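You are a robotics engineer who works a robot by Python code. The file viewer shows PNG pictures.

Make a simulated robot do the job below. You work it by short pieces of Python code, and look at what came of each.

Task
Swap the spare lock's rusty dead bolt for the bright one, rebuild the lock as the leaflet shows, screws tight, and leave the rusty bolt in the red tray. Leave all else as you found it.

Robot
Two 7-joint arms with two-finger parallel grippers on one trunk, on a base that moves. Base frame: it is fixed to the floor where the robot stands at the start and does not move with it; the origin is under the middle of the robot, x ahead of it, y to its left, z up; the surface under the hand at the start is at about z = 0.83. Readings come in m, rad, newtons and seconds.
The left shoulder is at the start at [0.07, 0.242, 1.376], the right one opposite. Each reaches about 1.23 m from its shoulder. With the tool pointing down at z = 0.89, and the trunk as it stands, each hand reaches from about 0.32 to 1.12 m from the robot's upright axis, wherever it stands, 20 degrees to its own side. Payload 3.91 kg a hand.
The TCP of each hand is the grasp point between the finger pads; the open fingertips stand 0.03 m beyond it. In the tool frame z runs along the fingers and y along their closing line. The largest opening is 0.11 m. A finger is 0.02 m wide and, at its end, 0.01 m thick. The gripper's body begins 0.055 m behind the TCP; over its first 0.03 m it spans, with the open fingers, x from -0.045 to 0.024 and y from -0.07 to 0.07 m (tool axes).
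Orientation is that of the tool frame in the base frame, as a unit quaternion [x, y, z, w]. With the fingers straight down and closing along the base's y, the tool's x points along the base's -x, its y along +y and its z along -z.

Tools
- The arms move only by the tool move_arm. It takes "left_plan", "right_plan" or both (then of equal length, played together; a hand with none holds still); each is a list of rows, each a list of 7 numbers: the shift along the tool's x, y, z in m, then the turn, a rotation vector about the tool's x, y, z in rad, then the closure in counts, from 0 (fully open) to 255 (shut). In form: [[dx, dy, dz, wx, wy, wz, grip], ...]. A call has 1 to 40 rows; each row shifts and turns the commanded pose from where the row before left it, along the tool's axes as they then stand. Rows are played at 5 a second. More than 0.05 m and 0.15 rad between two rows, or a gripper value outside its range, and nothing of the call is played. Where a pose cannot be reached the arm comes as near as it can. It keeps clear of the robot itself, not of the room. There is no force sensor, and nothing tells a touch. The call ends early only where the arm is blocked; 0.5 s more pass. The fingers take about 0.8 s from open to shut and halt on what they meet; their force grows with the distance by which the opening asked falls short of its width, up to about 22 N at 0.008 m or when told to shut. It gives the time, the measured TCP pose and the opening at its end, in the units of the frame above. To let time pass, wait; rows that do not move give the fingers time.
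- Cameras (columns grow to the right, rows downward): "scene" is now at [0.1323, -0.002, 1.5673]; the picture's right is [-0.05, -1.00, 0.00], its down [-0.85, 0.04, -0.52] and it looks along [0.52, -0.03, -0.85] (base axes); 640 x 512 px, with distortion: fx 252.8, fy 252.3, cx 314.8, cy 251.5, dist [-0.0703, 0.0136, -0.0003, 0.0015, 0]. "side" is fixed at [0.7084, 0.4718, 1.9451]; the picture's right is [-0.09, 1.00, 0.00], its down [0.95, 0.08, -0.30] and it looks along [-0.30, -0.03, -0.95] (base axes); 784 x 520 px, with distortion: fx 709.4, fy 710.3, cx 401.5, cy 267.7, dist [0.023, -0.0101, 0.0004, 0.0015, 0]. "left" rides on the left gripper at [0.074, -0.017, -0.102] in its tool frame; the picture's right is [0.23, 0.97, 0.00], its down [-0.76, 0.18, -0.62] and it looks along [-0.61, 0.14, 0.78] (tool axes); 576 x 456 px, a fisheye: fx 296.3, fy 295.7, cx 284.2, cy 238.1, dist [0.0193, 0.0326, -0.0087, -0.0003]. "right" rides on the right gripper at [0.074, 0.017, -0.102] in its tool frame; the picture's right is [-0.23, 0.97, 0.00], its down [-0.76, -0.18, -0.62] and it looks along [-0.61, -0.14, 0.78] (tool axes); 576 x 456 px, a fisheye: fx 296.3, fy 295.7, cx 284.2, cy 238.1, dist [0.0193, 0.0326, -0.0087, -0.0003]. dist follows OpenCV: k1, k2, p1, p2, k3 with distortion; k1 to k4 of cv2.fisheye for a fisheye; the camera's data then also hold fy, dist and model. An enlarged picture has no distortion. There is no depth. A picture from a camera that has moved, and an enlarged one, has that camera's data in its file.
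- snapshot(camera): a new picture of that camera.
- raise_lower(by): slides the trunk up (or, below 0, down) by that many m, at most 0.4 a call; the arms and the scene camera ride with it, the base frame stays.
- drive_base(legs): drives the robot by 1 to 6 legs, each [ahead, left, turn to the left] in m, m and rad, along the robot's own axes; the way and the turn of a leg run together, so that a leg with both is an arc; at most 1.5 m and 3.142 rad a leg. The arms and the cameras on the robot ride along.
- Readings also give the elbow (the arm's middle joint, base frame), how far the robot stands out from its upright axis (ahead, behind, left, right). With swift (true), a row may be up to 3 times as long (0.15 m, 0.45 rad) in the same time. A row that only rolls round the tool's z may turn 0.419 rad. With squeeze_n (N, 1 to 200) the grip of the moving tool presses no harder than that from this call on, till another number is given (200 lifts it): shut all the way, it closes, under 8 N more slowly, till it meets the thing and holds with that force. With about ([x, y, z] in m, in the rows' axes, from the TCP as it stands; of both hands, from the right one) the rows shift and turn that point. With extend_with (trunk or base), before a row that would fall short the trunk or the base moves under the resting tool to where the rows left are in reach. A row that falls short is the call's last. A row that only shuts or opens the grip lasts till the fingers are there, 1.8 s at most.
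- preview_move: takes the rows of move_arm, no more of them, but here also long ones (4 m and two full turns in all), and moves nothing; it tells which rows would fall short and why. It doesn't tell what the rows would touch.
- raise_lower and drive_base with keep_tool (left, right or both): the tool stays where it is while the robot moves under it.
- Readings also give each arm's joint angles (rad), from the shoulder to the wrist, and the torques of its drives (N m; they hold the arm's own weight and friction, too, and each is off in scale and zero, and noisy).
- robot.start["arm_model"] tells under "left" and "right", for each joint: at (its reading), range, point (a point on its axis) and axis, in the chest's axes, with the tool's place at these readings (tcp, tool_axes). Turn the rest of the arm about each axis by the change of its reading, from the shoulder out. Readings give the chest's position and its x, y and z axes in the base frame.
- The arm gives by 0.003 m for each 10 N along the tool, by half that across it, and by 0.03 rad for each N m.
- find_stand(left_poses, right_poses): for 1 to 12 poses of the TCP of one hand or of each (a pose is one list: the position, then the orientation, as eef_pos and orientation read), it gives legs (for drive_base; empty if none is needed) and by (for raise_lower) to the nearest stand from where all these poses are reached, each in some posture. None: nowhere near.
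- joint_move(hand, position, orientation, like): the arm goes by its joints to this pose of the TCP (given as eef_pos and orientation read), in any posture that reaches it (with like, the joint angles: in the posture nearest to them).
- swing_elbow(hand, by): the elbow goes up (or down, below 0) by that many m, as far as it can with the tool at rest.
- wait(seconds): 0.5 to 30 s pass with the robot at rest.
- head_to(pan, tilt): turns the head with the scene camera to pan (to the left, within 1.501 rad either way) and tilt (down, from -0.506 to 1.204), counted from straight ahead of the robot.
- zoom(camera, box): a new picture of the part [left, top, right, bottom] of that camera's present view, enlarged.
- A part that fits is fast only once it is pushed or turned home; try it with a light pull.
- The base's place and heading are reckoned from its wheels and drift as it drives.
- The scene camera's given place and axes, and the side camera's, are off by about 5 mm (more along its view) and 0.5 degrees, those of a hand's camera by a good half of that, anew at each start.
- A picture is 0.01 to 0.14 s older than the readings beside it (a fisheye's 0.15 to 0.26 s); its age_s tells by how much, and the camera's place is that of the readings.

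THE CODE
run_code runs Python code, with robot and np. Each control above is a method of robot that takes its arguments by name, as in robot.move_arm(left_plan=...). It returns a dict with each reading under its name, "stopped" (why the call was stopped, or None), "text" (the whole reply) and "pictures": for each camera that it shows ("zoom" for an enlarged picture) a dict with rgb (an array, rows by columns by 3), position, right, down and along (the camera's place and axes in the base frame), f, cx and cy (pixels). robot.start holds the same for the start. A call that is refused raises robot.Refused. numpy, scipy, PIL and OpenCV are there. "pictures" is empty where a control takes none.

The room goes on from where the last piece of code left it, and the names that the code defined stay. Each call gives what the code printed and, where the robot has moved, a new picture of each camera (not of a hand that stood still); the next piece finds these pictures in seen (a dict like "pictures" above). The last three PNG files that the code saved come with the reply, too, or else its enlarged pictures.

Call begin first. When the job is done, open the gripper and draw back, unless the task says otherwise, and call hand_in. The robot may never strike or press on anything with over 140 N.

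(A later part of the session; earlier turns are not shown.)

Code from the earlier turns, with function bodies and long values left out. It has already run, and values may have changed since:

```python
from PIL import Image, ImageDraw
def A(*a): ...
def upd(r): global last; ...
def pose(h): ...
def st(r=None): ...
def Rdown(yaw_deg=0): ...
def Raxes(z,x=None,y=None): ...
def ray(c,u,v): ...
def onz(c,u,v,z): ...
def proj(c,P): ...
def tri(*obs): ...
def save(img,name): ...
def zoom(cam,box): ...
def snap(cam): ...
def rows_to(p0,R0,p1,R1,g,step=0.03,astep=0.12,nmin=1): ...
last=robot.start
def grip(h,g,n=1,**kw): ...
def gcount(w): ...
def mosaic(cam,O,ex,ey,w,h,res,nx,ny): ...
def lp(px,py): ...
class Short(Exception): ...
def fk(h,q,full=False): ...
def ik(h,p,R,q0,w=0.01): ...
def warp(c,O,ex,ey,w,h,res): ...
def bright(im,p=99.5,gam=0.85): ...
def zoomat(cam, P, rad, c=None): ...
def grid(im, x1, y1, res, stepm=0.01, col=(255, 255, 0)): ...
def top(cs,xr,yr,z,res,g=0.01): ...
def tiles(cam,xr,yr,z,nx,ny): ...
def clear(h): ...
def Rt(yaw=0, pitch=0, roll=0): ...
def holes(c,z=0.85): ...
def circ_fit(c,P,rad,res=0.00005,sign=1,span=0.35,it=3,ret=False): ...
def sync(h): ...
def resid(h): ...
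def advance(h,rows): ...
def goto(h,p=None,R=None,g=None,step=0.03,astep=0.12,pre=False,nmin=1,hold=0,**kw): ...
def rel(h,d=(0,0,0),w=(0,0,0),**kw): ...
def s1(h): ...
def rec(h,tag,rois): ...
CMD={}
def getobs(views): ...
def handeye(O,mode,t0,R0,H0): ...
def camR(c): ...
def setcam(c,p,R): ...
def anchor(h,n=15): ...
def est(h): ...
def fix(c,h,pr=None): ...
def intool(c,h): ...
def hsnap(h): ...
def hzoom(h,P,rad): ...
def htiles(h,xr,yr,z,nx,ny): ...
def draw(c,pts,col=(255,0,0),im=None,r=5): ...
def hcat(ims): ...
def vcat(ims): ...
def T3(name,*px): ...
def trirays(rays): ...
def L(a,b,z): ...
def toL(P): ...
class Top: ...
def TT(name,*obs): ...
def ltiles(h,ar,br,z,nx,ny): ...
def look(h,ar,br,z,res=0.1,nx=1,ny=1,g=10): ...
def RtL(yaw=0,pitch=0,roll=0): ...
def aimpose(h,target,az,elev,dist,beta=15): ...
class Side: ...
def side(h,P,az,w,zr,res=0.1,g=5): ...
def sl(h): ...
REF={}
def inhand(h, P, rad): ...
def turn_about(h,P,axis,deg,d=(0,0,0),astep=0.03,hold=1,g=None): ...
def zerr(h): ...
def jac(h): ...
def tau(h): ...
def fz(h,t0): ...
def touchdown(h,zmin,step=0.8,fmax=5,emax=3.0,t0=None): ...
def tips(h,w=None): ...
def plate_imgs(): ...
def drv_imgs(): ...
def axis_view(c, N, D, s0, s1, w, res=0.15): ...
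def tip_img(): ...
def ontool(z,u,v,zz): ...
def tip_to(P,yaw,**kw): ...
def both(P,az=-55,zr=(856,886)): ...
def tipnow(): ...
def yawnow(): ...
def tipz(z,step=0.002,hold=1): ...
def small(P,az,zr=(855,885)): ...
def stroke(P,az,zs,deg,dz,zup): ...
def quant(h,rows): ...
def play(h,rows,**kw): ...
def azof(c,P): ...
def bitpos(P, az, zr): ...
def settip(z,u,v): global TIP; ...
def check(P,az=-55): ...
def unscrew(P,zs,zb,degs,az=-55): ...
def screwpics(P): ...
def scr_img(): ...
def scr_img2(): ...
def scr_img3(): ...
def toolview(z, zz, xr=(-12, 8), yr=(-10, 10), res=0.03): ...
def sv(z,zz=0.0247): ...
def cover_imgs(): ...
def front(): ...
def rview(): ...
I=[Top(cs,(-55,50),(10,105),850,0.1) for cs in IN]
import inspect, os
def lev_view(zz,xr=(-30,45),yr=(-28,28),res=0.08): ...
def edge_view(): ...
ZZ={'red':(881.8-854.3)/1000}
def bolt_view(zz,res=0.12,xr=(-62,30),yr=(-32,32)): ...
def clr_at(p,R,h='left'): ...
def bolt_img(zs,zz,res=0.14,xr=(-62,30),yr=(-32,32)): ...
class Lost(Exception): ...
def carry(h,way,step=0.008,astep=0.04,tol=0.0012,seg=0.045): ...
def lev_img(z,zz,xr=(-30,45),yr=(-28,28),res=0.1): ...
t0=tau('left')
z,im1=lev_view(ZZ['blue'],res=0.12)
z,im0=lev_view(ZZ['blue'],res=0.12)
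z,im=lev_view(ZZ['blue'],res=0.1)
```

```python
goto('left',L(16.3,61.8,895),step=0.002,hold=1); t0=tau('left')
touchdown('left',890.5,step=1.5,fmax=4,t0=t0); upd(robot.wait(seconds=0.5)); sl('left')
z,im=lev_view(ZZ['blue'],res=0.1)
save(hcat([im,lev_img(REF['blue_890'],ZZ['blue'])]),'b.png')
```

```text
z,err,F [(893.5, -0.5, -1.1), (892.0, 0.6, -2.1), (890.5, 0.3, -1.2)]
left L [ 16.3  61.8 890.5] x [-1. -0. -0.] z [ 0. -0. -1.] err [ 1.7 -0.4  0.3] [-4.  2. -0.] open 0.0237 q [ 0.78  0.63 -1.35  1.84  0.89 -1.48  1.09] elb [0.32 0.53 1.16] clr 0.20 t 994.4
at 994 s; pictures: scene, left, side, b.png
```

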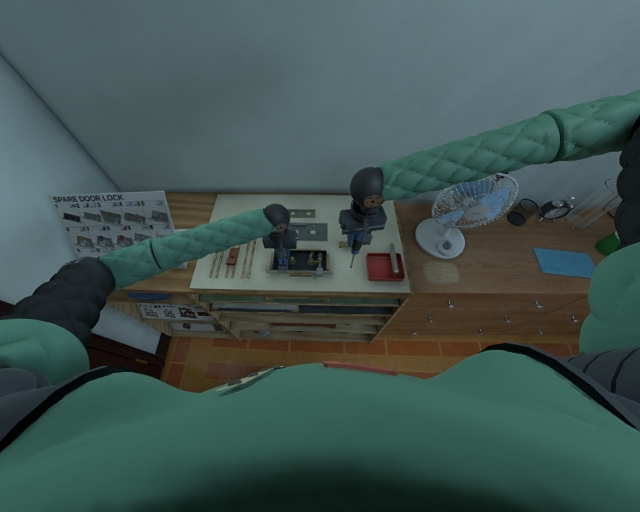

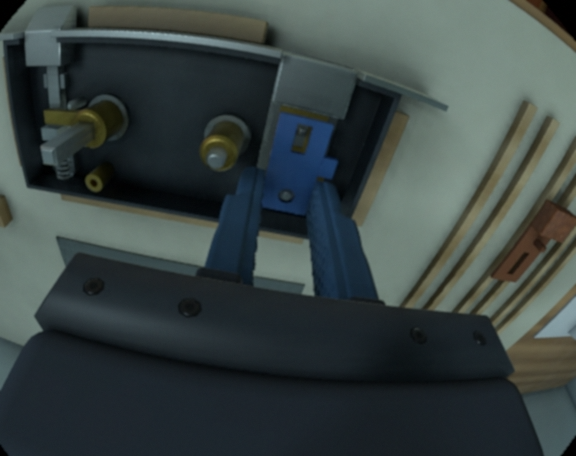

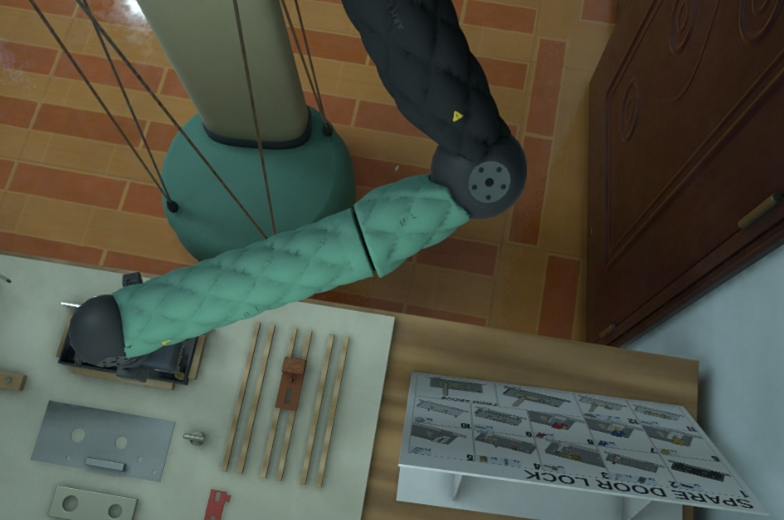

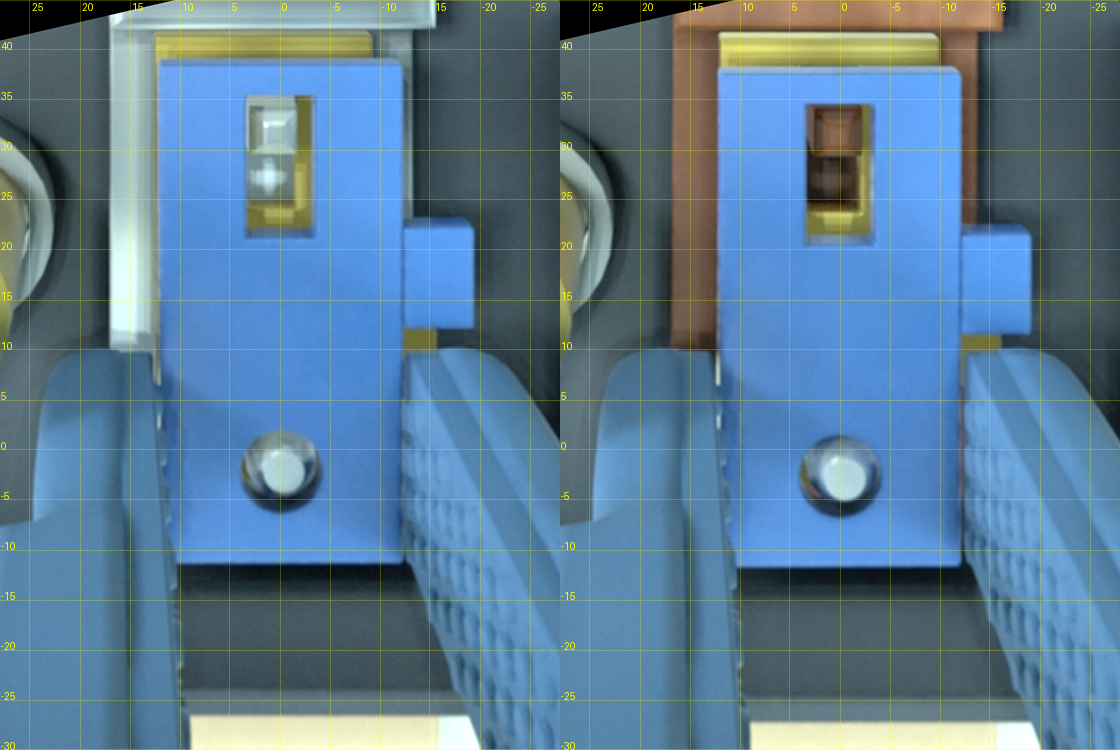

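```python
touchdown('left',881.4,step=1.5,fmax=4,t0=t0)
touchdown('left',878.7,step=0.9,fmax=4,t0=t0); upd(robot.wait(seconds=0.5)); sl('left')
z,im=lev_view(ZZ['blue'],res=0.1)
save(hcat([im,lev_img(REF['blue'],ZZ['blue'])]),'b.png')
```

```text
z,err,F [(889.0, -0.4, -0.8), (887.5, 0.9, -2.1), (886.0, 0.1, -2.4), (884.5, 0.3, 1.6), (883.0, 0.1, -1.2), (881.5, -0.6, -0.3)]
z,err,F [(880.6, -0.1, -2.0), (879.7, -0.6, -0.3), (878.8, 0.4, -0.9)]
left L [ 16.3  61.8 878.8] x [-1. -0. -0.] z [ 0. -0. -1.] err [ 0.8 -1.4  0.4] [-2.  2. -0.] open 0.0237 q [ 0.77  0.63 -1.35  1.82  0.88 -1.46  1.08] elb [0.32 0.53 1.15] clr 0.20 t 1000.0
at 1000 s; pictures: scene, left, side, b.png
```

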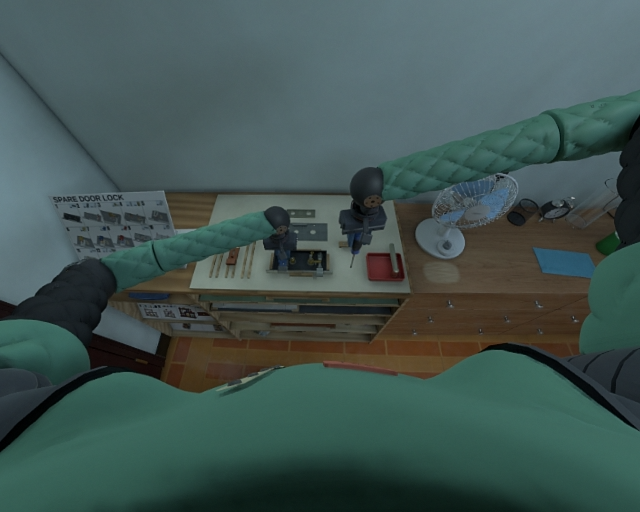

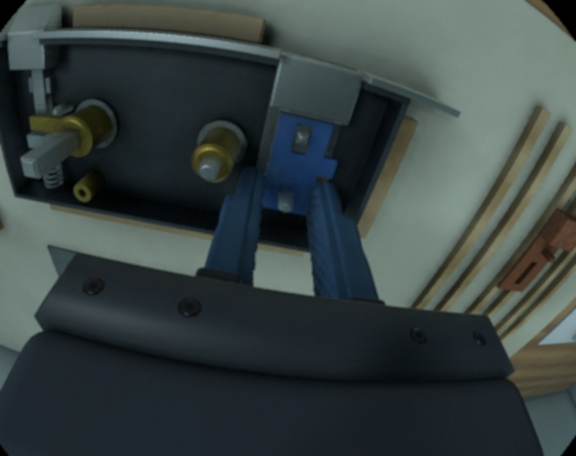

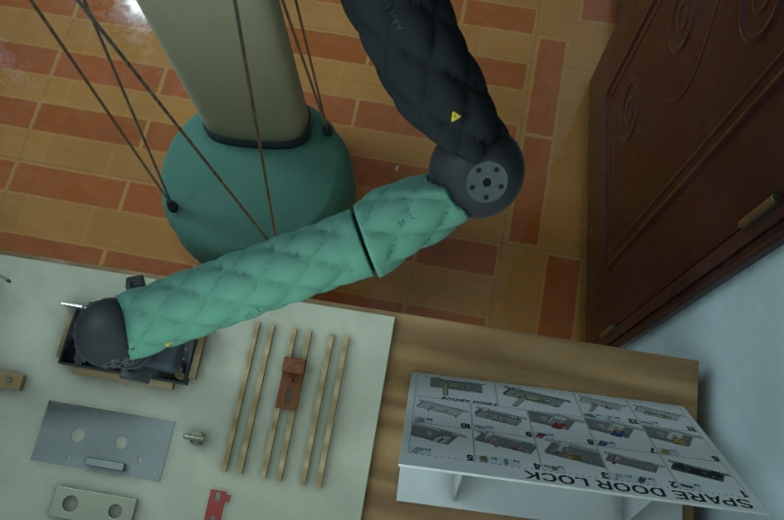

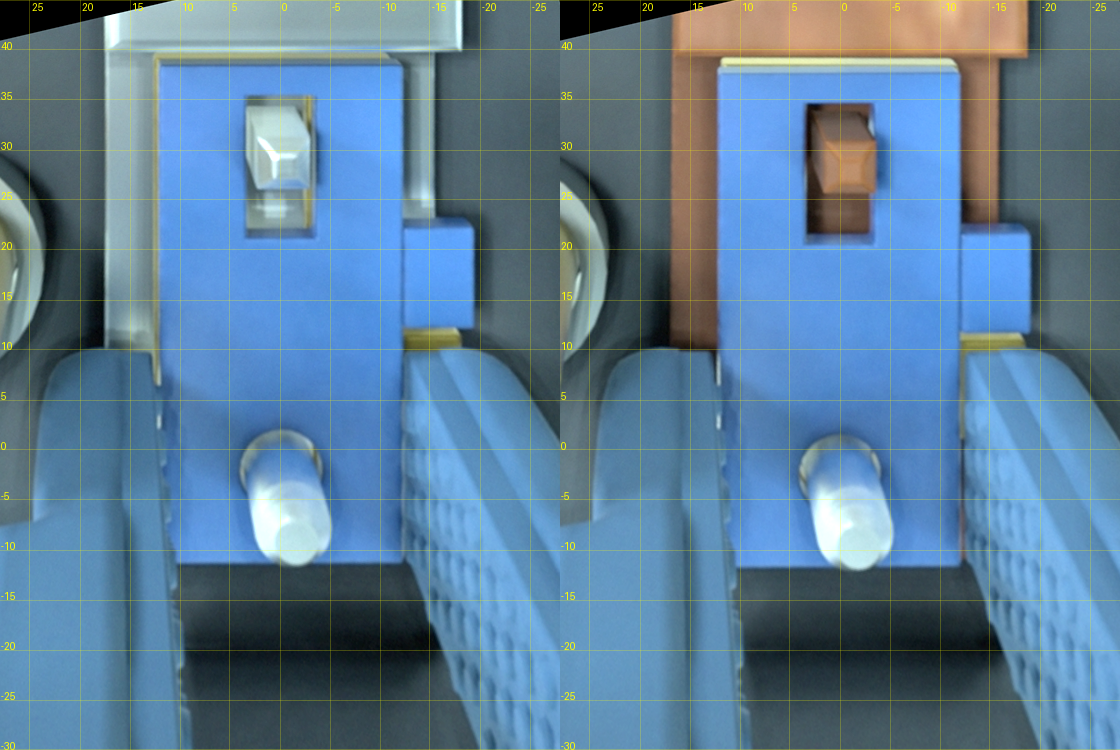

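```python
goto('left',L(16.4,61.7,879.1),hold=1)
grip('left',gcount(0.0285),2)
goto('left',L(16.4,61.7,895),step=0.005,hold=2)
z,im0=lev_view((895-851.2)/1000,res=0.12)
goto('left',L(16.4,61.7,915),step=0.012)
goto('left',L(215,184.6,915),g=gcount(0.030),step=0.025)
goto('left',L(215,184.6,875),step=0.01,hold=1)
goto('left',L(215,184.6,868.8),step=0.002,hold=2)
z,im1=lev_view(ZZ['red'],res=0.12); sl('left')
save(hcat([im0,im1]),'b.png')
```

```text
opening 0.0293
left L [215.  184.6 868.8] x [-1. -0. -0.] z [ 0. -0. -1.] err [0.2 0.9 1.8] [ 2. -4. -0.] open 0.0299 q [ 0.89  0.57 -1.27  1.35  1.03 -1.36  0.67] elb [0.37 0.51 1.19] clr 0.09 t 1008.8
at 1009 s; pictures: scene, left, side, b.png
```

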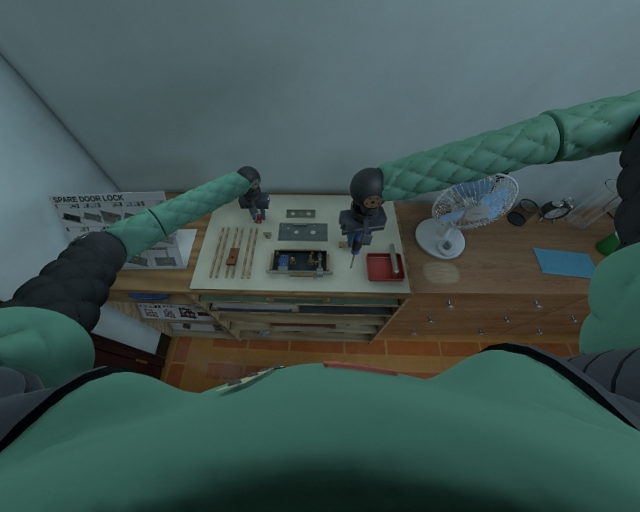

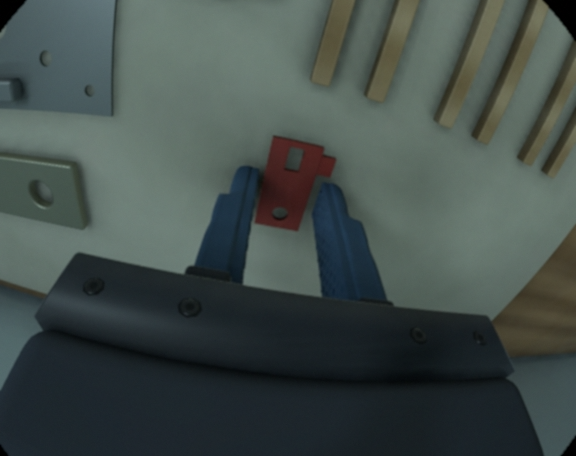

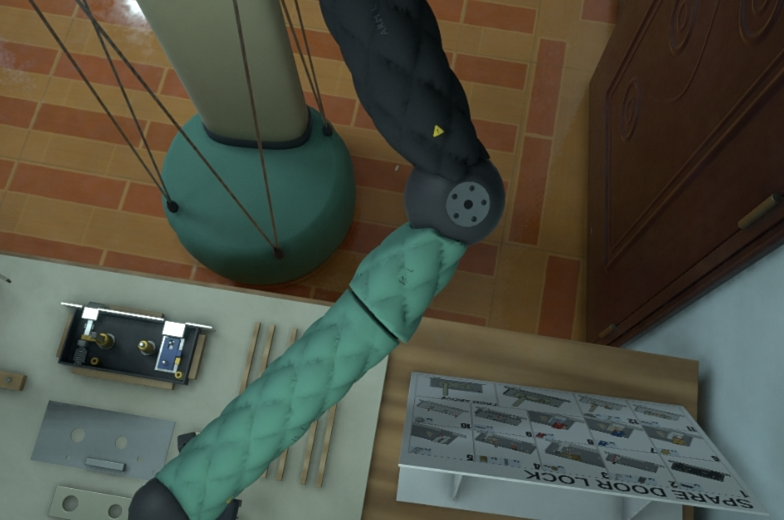

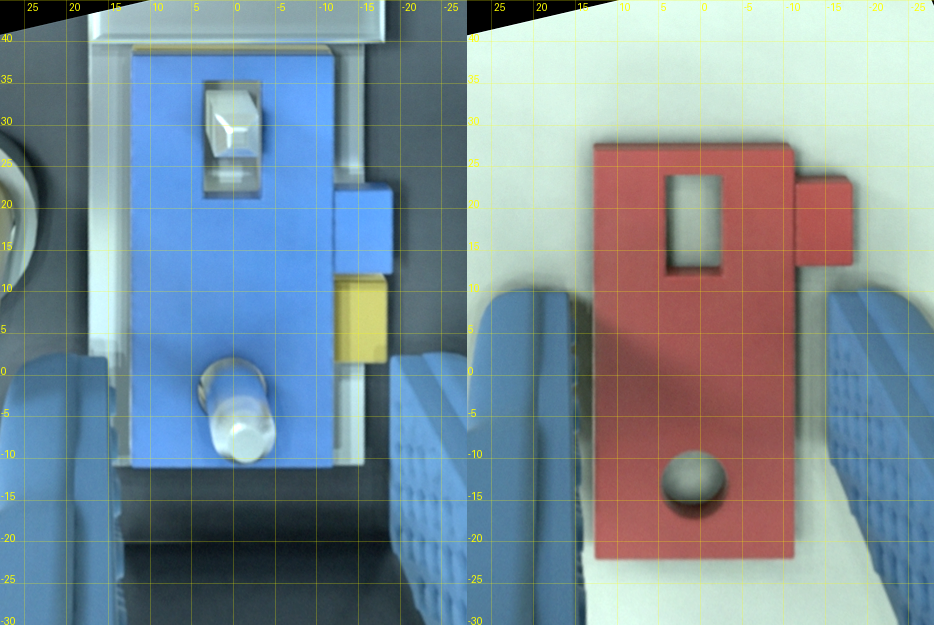

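```python
goto('left',L(215.2,184.2,868.7),hold=1)
grip('left',255,2,squeeze_n=12)
goto('left',L(215.2,184.2,874),step=0.002,hold=1)
z,im0=lev_view(ZZ['red'],res=0.12); print(last['left_opening'])
carry('left',[(L(215,184,885),None),(L(90,190,890),None),(L(60,150,903),None),(L(6,61.6,903),None)],step=0.007)
goto('left',L(6,61.6,897),step=0.002,hold=3); sl('left')
z,im=lev_view(ZZ['red'],res=0.1)
save(hcat([im0,im,lev_img(REF['red_897'],ZZ['red'])]),'b.png')
```

```text
opening 0.0237
0.0237
left L [  6.   61.6 897. ] x [-1. -0. -0.] z [ 0. -0. -1.] err [ 0.6 -0.3  0.4] [ 2.  0. -2.] open 0.0237 q [ 0.77  0.64 -1.34  1.87  0.88 -1.49  1.1 ] elb [0.31 0.54 1.15] clr 0.21 t 1025.3
at 1025 s; pictures: scene, left, side, b.png
```

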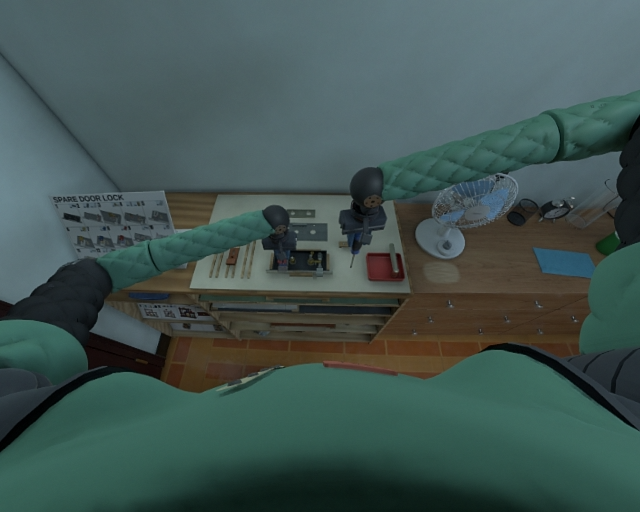

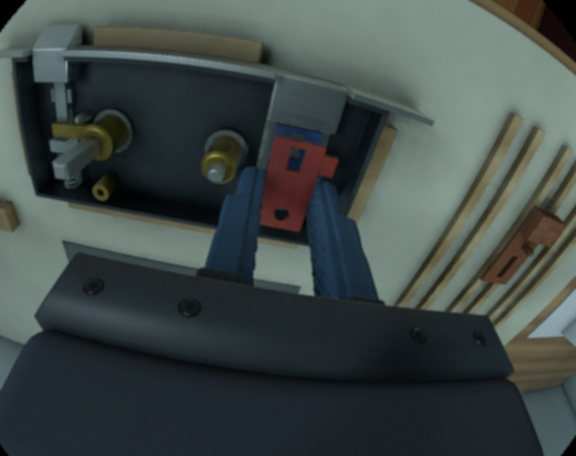

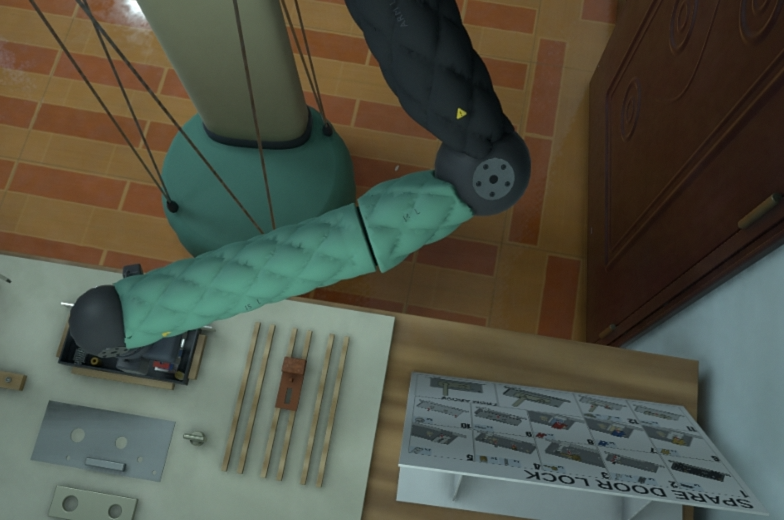

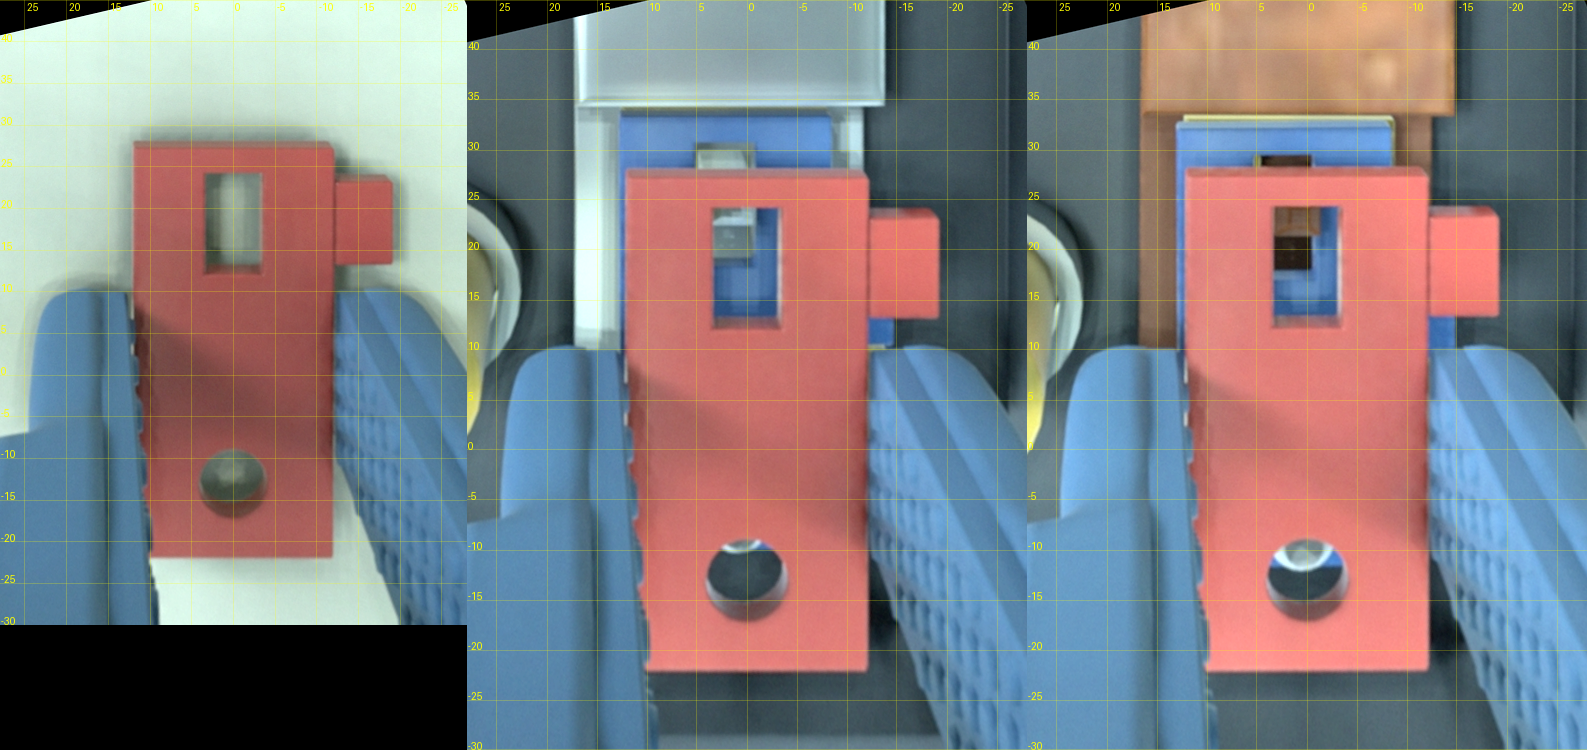

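```python
goto('left',L(5.6,61.5,895),step=0.002,hold=1); t0=tau('left')
touchdown('left',890.5,step=1.5,fmax=4,t0=t0); upd(robot.wait(seconds=0.5)); sl('left')
z,im=lev_view(ZZ['red'],res=0.1)
save(hcat([im,lev_img(REF['red_890'],ZZ['red'])]),'b.png')
```

```text
z,err,F [(893.5, 0.3, 0.0), (892.0, -0.1, 0.0), (890.5, 0.9, 0.7)]
left L [  5.6  61.5 890.5] x [-1. -0. -0.] z [ 0. -0. -1.] err [1.1 0.6 1. ] [ 2.  0. -2.] open 0.0237 q [ 0.76  0.64 -1.34  1.86  0.88 -1.48  1.1 ] elb [0.31 0.54 1.15] clr 0.21 t 1028.1
at 1028 s; pictures: scene, left, side, b.png
```

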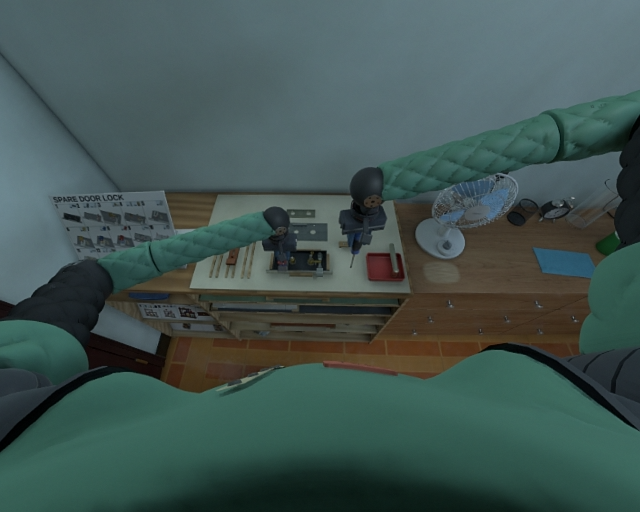

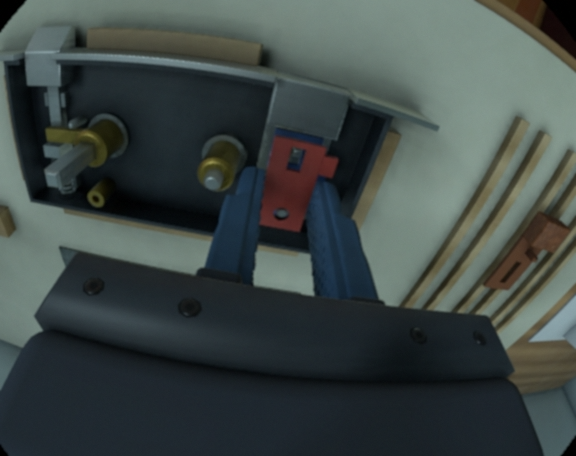

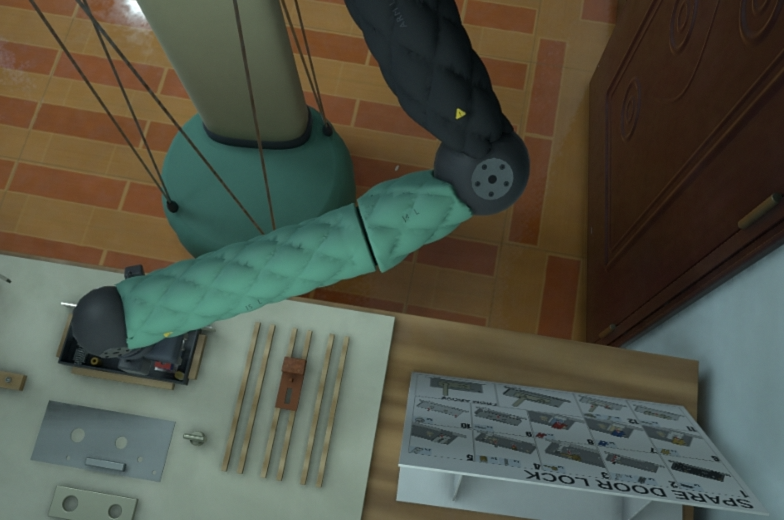

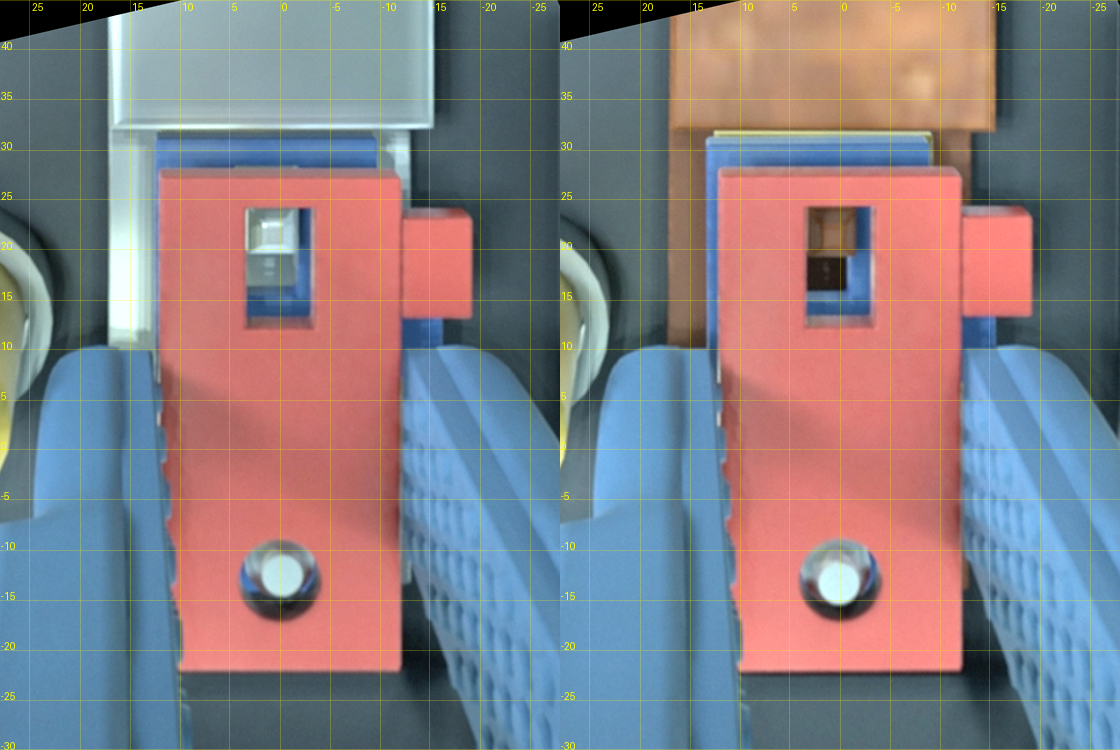

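```python
touchdown('left',884.4,step=1.5,fmax=4,t0=t0)
lg=touchdown('left',881.7,step=0.9,fmax=4,t0=t0); upd(robot.wait(seconds=0.5)); sl('left')
z,im=lev_view(ZZ['red'],res=0.1)
save(hcat([im,lev_img(REF['red'],ZZ['red'])]),'a.png')
if toL(CMD['left'][0])[2]<882.2:
    grip('left',gcount(0.028),2)
    goto('left',L(5.6,61.5,900),step=0.005)
    goto('left',L(5.6,61.5,945),step=0.015)
    goto('left',L(-45,65,945),RtL(0,30),g=0,hold=3)
    T2=look('left',(-55,50),(10,105),850,0.1,2,2); save(hcat([T2.im,I[2].im]),'b.png')
```

```text
z,err,F [(889.0, 1.0, 0.4), (887.5, -0.5, 0.5), (886.0, 0.2, 0.4), (884.5, -1.1, -0.6)]
z,err,F [(883.6, -0.6, 0.3), (882.7, 0.4, 0.1), (881.8, 0.1, 2.1)]
left L [  5.6  61.5 881.8] x [-1. -0. -0.] z [ 0. -0. -1.] err [ 0.5 -0.1  0.1] [ 2.  0. -0.] open 0.0237 q [ 0.76  0.64 -1.35  1.85  0.87 -1.47  1.1 ] elb [0.31 0.54 1.15] clr 0.21 t 1032.5
opening 0.0302
at 1038 s; pictures: scene, left, side, a.png, b.png
```

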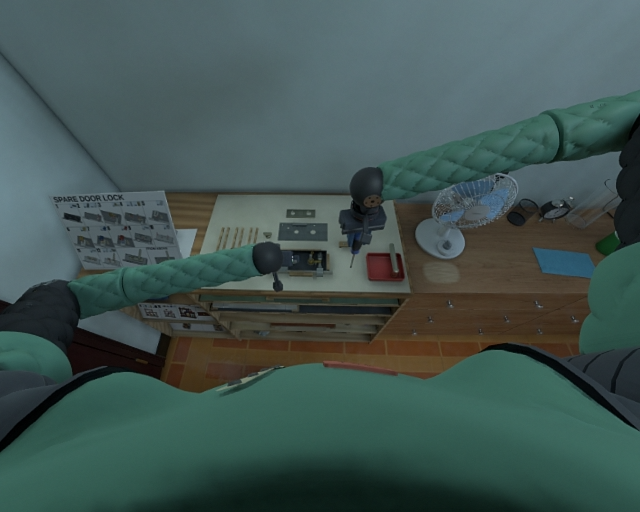

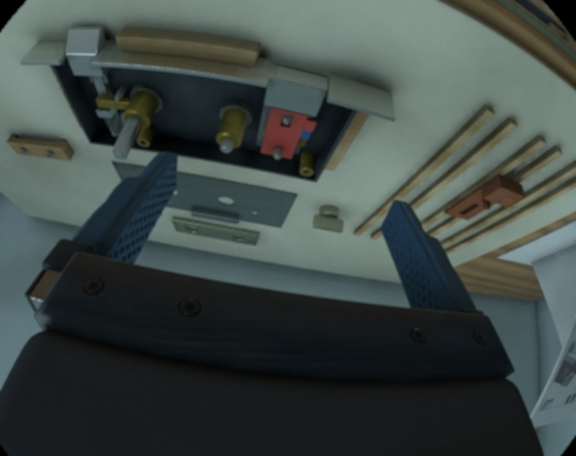

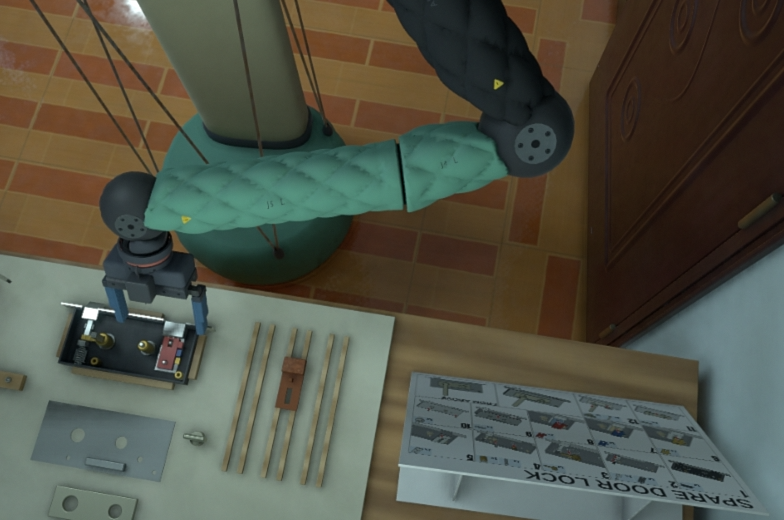

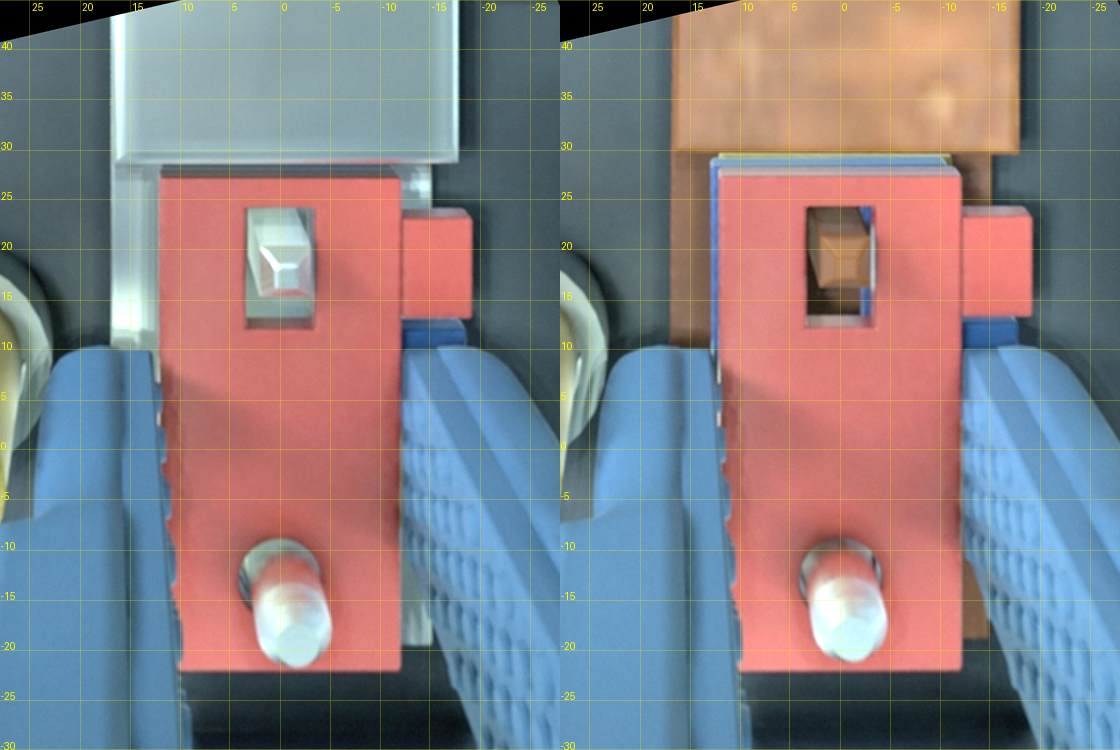

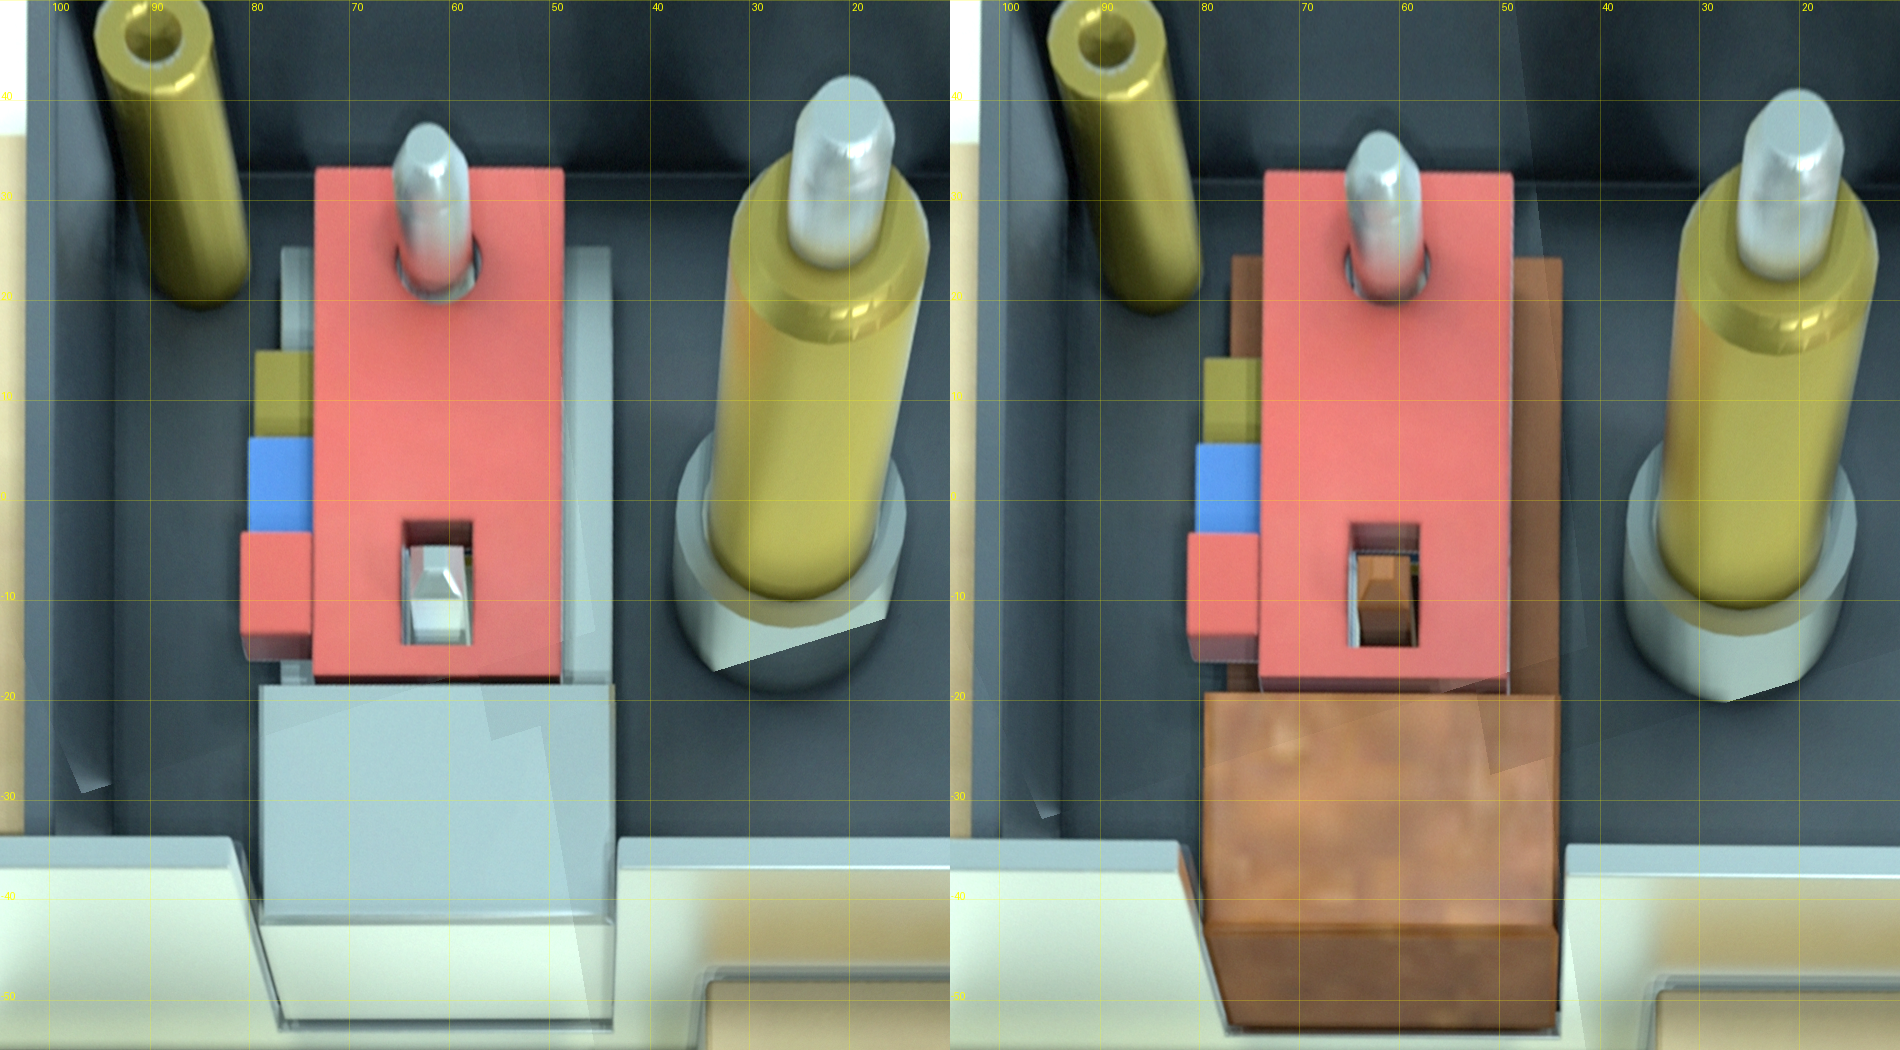

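```python
ims=[np.array(Image.open('/workdir/runs/start0/leaf_%s.png'%k).convert('RGB')) for k in 'abc']
print([i.shape for i in ims])
save(ims[1],'a.png'); save(ims[2],'c.png')
T3=look('left',(-65,50),(-105,-10),850,0.12,2,1); save(T3.im,'b.png')
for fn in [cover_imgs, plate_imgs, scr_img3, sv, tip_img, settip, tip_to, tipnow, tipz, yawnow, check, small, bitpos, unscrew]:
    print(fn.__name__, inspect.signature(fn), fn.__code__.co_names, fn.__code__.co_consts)
print(REF.keys())
```

```text
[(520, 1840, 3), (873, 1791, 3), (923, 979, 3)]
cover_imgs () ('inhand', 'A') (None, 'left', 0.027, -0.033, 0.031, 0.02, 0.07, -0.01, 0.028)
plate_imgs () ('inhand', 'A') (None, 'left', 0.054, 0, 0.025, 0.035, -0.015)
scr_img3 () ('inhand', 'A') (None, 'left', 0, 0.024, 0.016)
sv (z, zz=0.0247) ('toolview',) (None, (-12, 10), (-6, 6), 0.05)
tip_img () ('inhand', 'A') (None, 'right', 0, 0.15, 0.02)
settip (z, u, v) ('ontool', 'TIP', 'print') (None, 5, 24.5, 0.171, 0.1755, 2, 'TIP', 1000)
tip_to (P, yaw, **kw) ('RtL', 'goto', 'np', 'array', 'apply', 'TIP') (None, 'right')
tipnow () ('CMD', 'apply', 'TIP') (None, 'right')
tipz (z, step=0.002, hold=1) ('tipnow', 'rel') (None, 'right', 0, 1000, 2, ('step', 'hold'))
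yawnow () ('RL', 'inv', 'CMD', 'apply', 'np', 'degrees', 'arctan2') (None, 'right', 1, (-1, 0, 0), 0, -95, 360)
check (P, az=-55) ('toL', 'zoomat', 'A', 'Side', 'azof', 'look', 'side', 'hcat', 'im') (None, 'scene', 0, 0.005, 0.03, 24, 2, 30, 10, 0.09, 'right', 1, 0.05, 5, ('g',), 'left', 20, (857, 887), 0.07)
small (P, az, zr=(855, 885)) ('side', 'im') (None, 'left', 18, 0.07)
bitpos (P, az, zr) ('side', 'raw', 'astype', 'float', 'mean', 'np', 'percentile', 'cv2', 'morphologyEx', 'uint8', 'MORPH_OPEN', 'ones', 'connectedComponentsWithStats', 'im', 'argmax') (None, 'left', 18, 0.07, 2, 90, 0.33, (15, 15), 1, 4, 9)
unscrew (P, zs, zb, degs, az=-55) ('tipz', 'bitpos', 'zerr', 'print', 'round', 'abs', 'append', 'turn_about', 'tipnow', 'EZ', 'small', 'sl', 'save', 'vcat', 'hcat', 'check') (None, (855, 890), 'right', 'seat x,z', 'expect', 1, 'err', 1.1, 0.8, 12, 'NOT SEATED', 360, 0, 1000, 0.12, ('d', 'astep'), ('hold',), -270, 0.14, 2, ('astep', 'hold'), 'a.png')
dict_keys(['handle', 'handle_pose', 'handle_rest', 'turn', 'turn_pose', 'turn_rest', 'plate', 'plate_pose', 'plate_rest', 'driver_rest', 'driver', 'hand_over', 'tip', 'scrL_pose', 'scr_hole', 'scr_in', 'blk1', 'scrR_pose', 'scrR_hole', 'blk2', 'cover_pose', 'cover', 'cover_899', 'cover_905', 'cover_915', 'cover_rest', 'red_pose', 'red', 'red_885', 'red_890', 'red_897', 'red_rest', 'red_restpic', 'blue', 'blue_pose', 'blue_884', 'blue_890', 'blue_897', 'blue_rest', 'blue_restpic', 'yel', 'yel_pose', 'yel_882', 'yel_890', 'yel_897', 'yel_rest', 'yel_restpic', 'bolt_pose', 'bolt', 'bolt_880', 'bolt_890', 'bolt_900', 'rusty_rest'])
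at 1038 s; pictures: a.png, c.png, b.png
```

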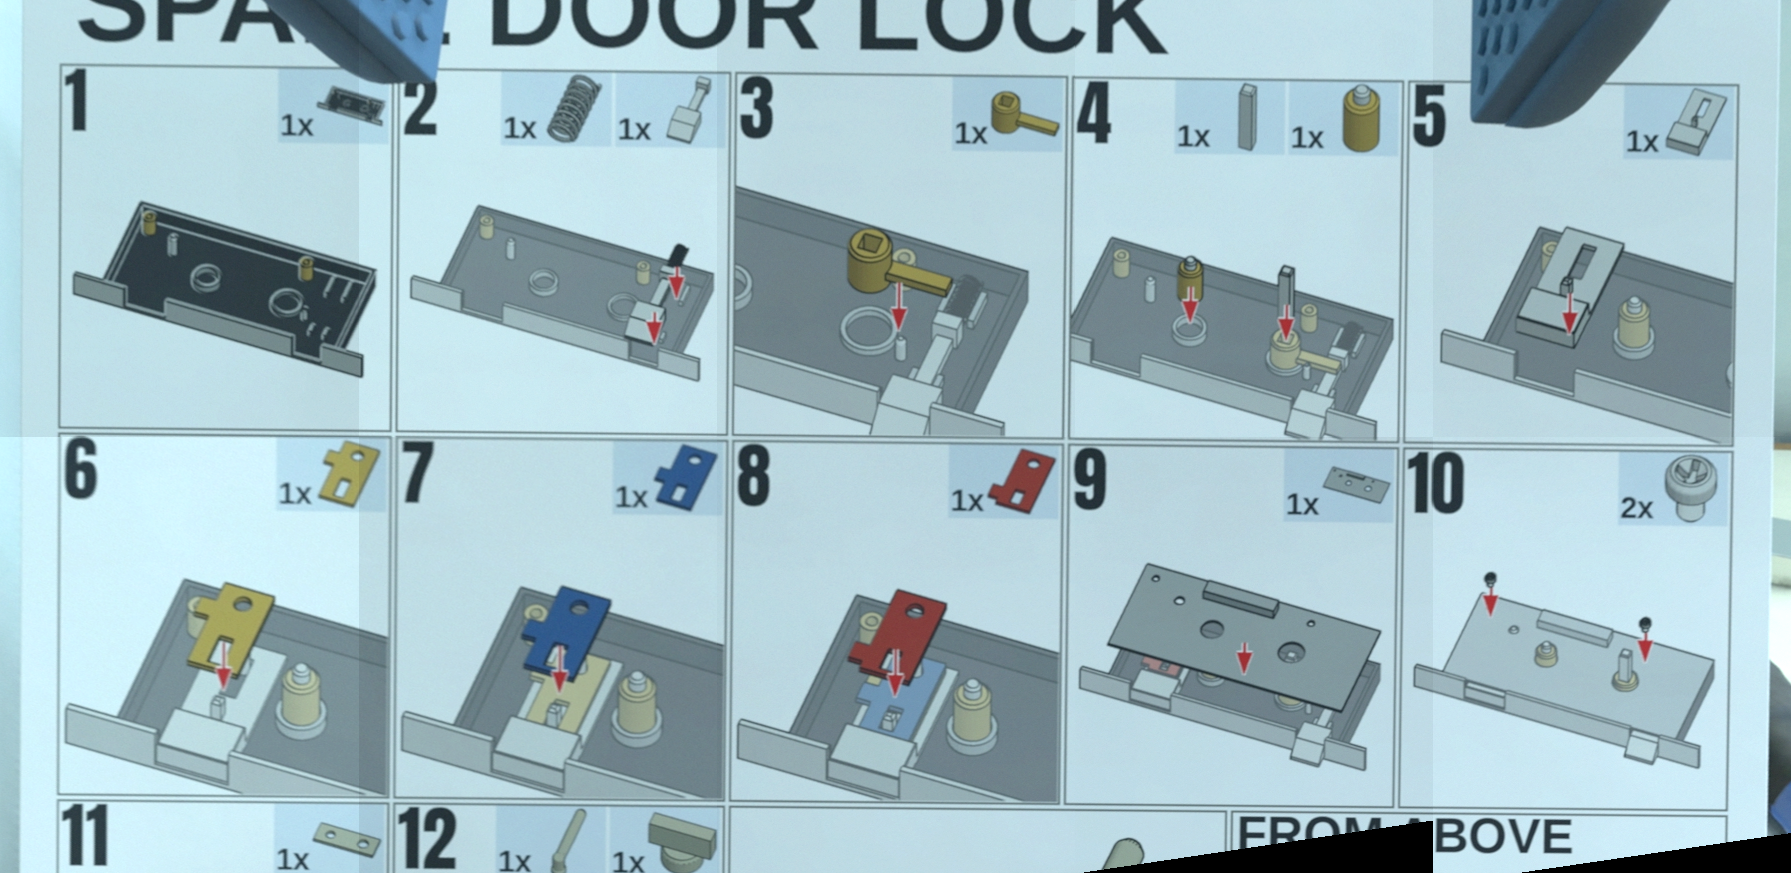

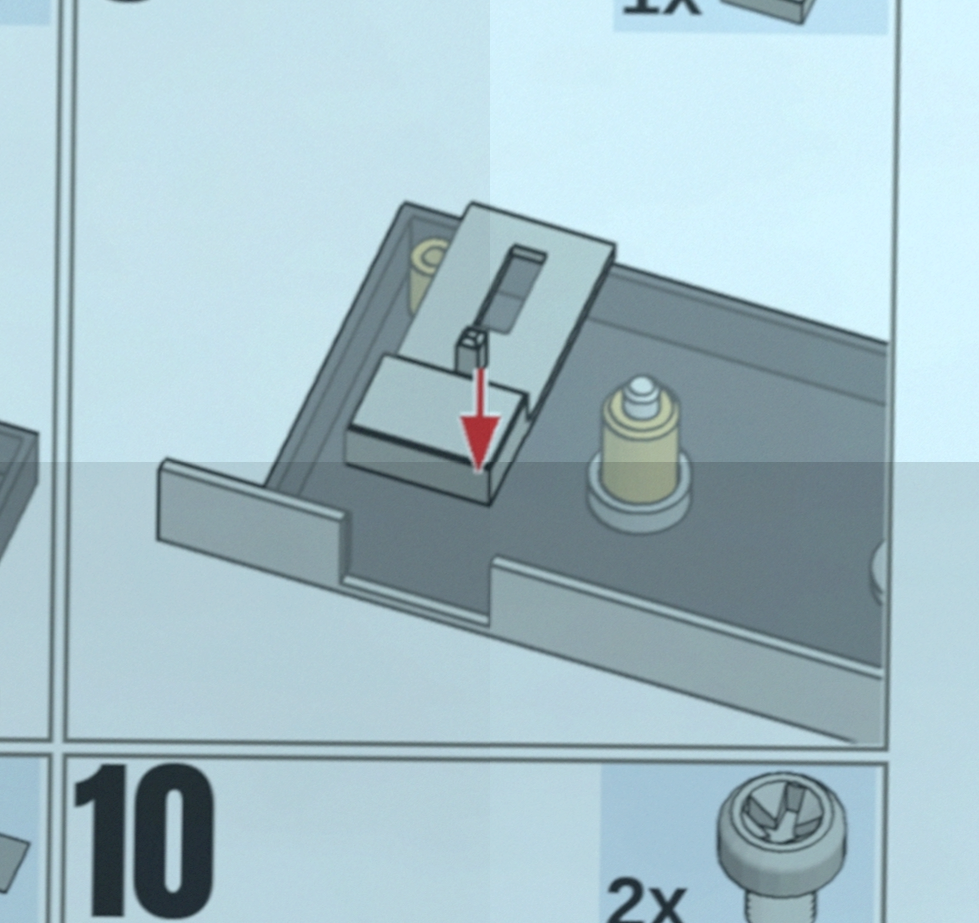

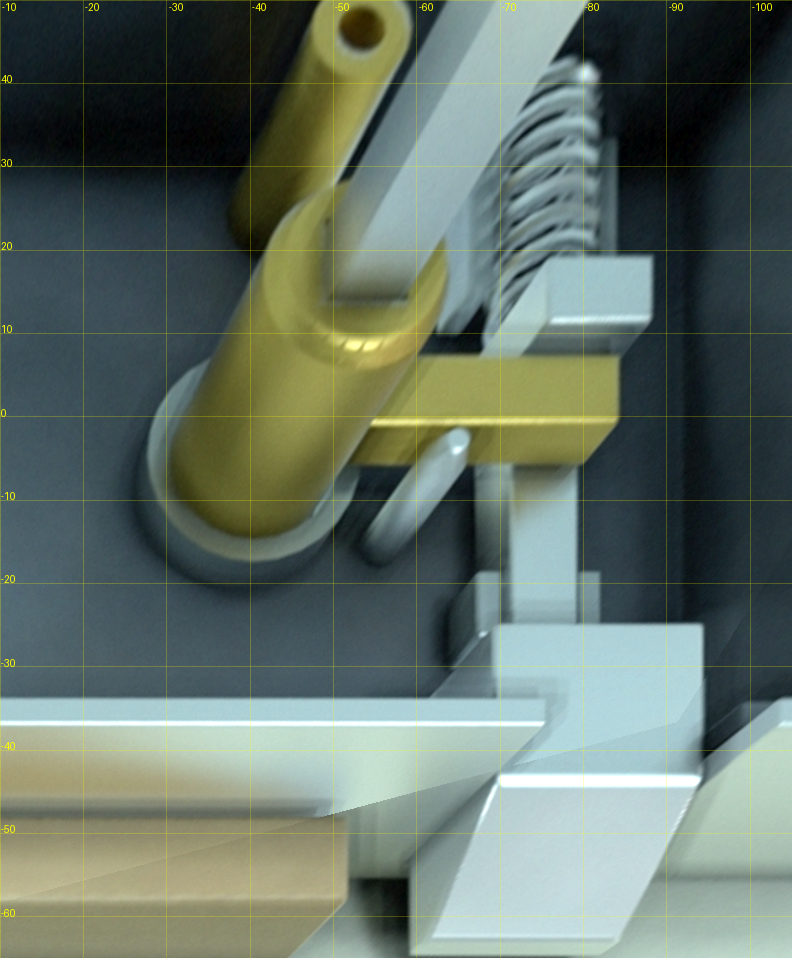

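```python
goto('left',L(20,65,960),RtL(0),g=gcount(0.024),step=0.025)
p,R=REF['cover_rest']; print(toL(p))
goto('left',p+A(0,0,0.07),R,step=0.025,astep=0.12)
goto('left',p+A(0,0,0.015),step=0.012,hold=1)
t0=tau('left'); goto('left',p+A(0,0,0.002),step=0.003,hold=1); print(fz('left',t0))
goto('left',p,hold=2); print(fz('left',t0)); sl('left')
C=cover_imgs()
def cimg(C): return hcat([bright(c['rgb']) for c in C])
print(type(REF['cover']),len(REF['cover']))
save(vcat([cimg(C),cimg(REF['cover'])]),'a.png')
save(bright(inhand('left',A(0.01,0,0.028),0.025)['rgb']),'b.png')
```

```text
[178.0472  -5.0294 871.7714]
0.6455392021202764
-1.2440135391651879
left L [178.   -5.  871.8] x [-0.  1. -0.] z [ 0. -0. -1.] err [ 0.6 -0.9  0.6] [ 2. -1.  8.] open 0.0234 q [ 1.04  0.39 -1.56  1.4   1.1  -1.31 -0.57] elb [0.43 0.41 1.22] clr 0.18 t 1046.6
<class 'list'> 2
at 1047 s; pictures: scene, left, side, a.png, b.png
```

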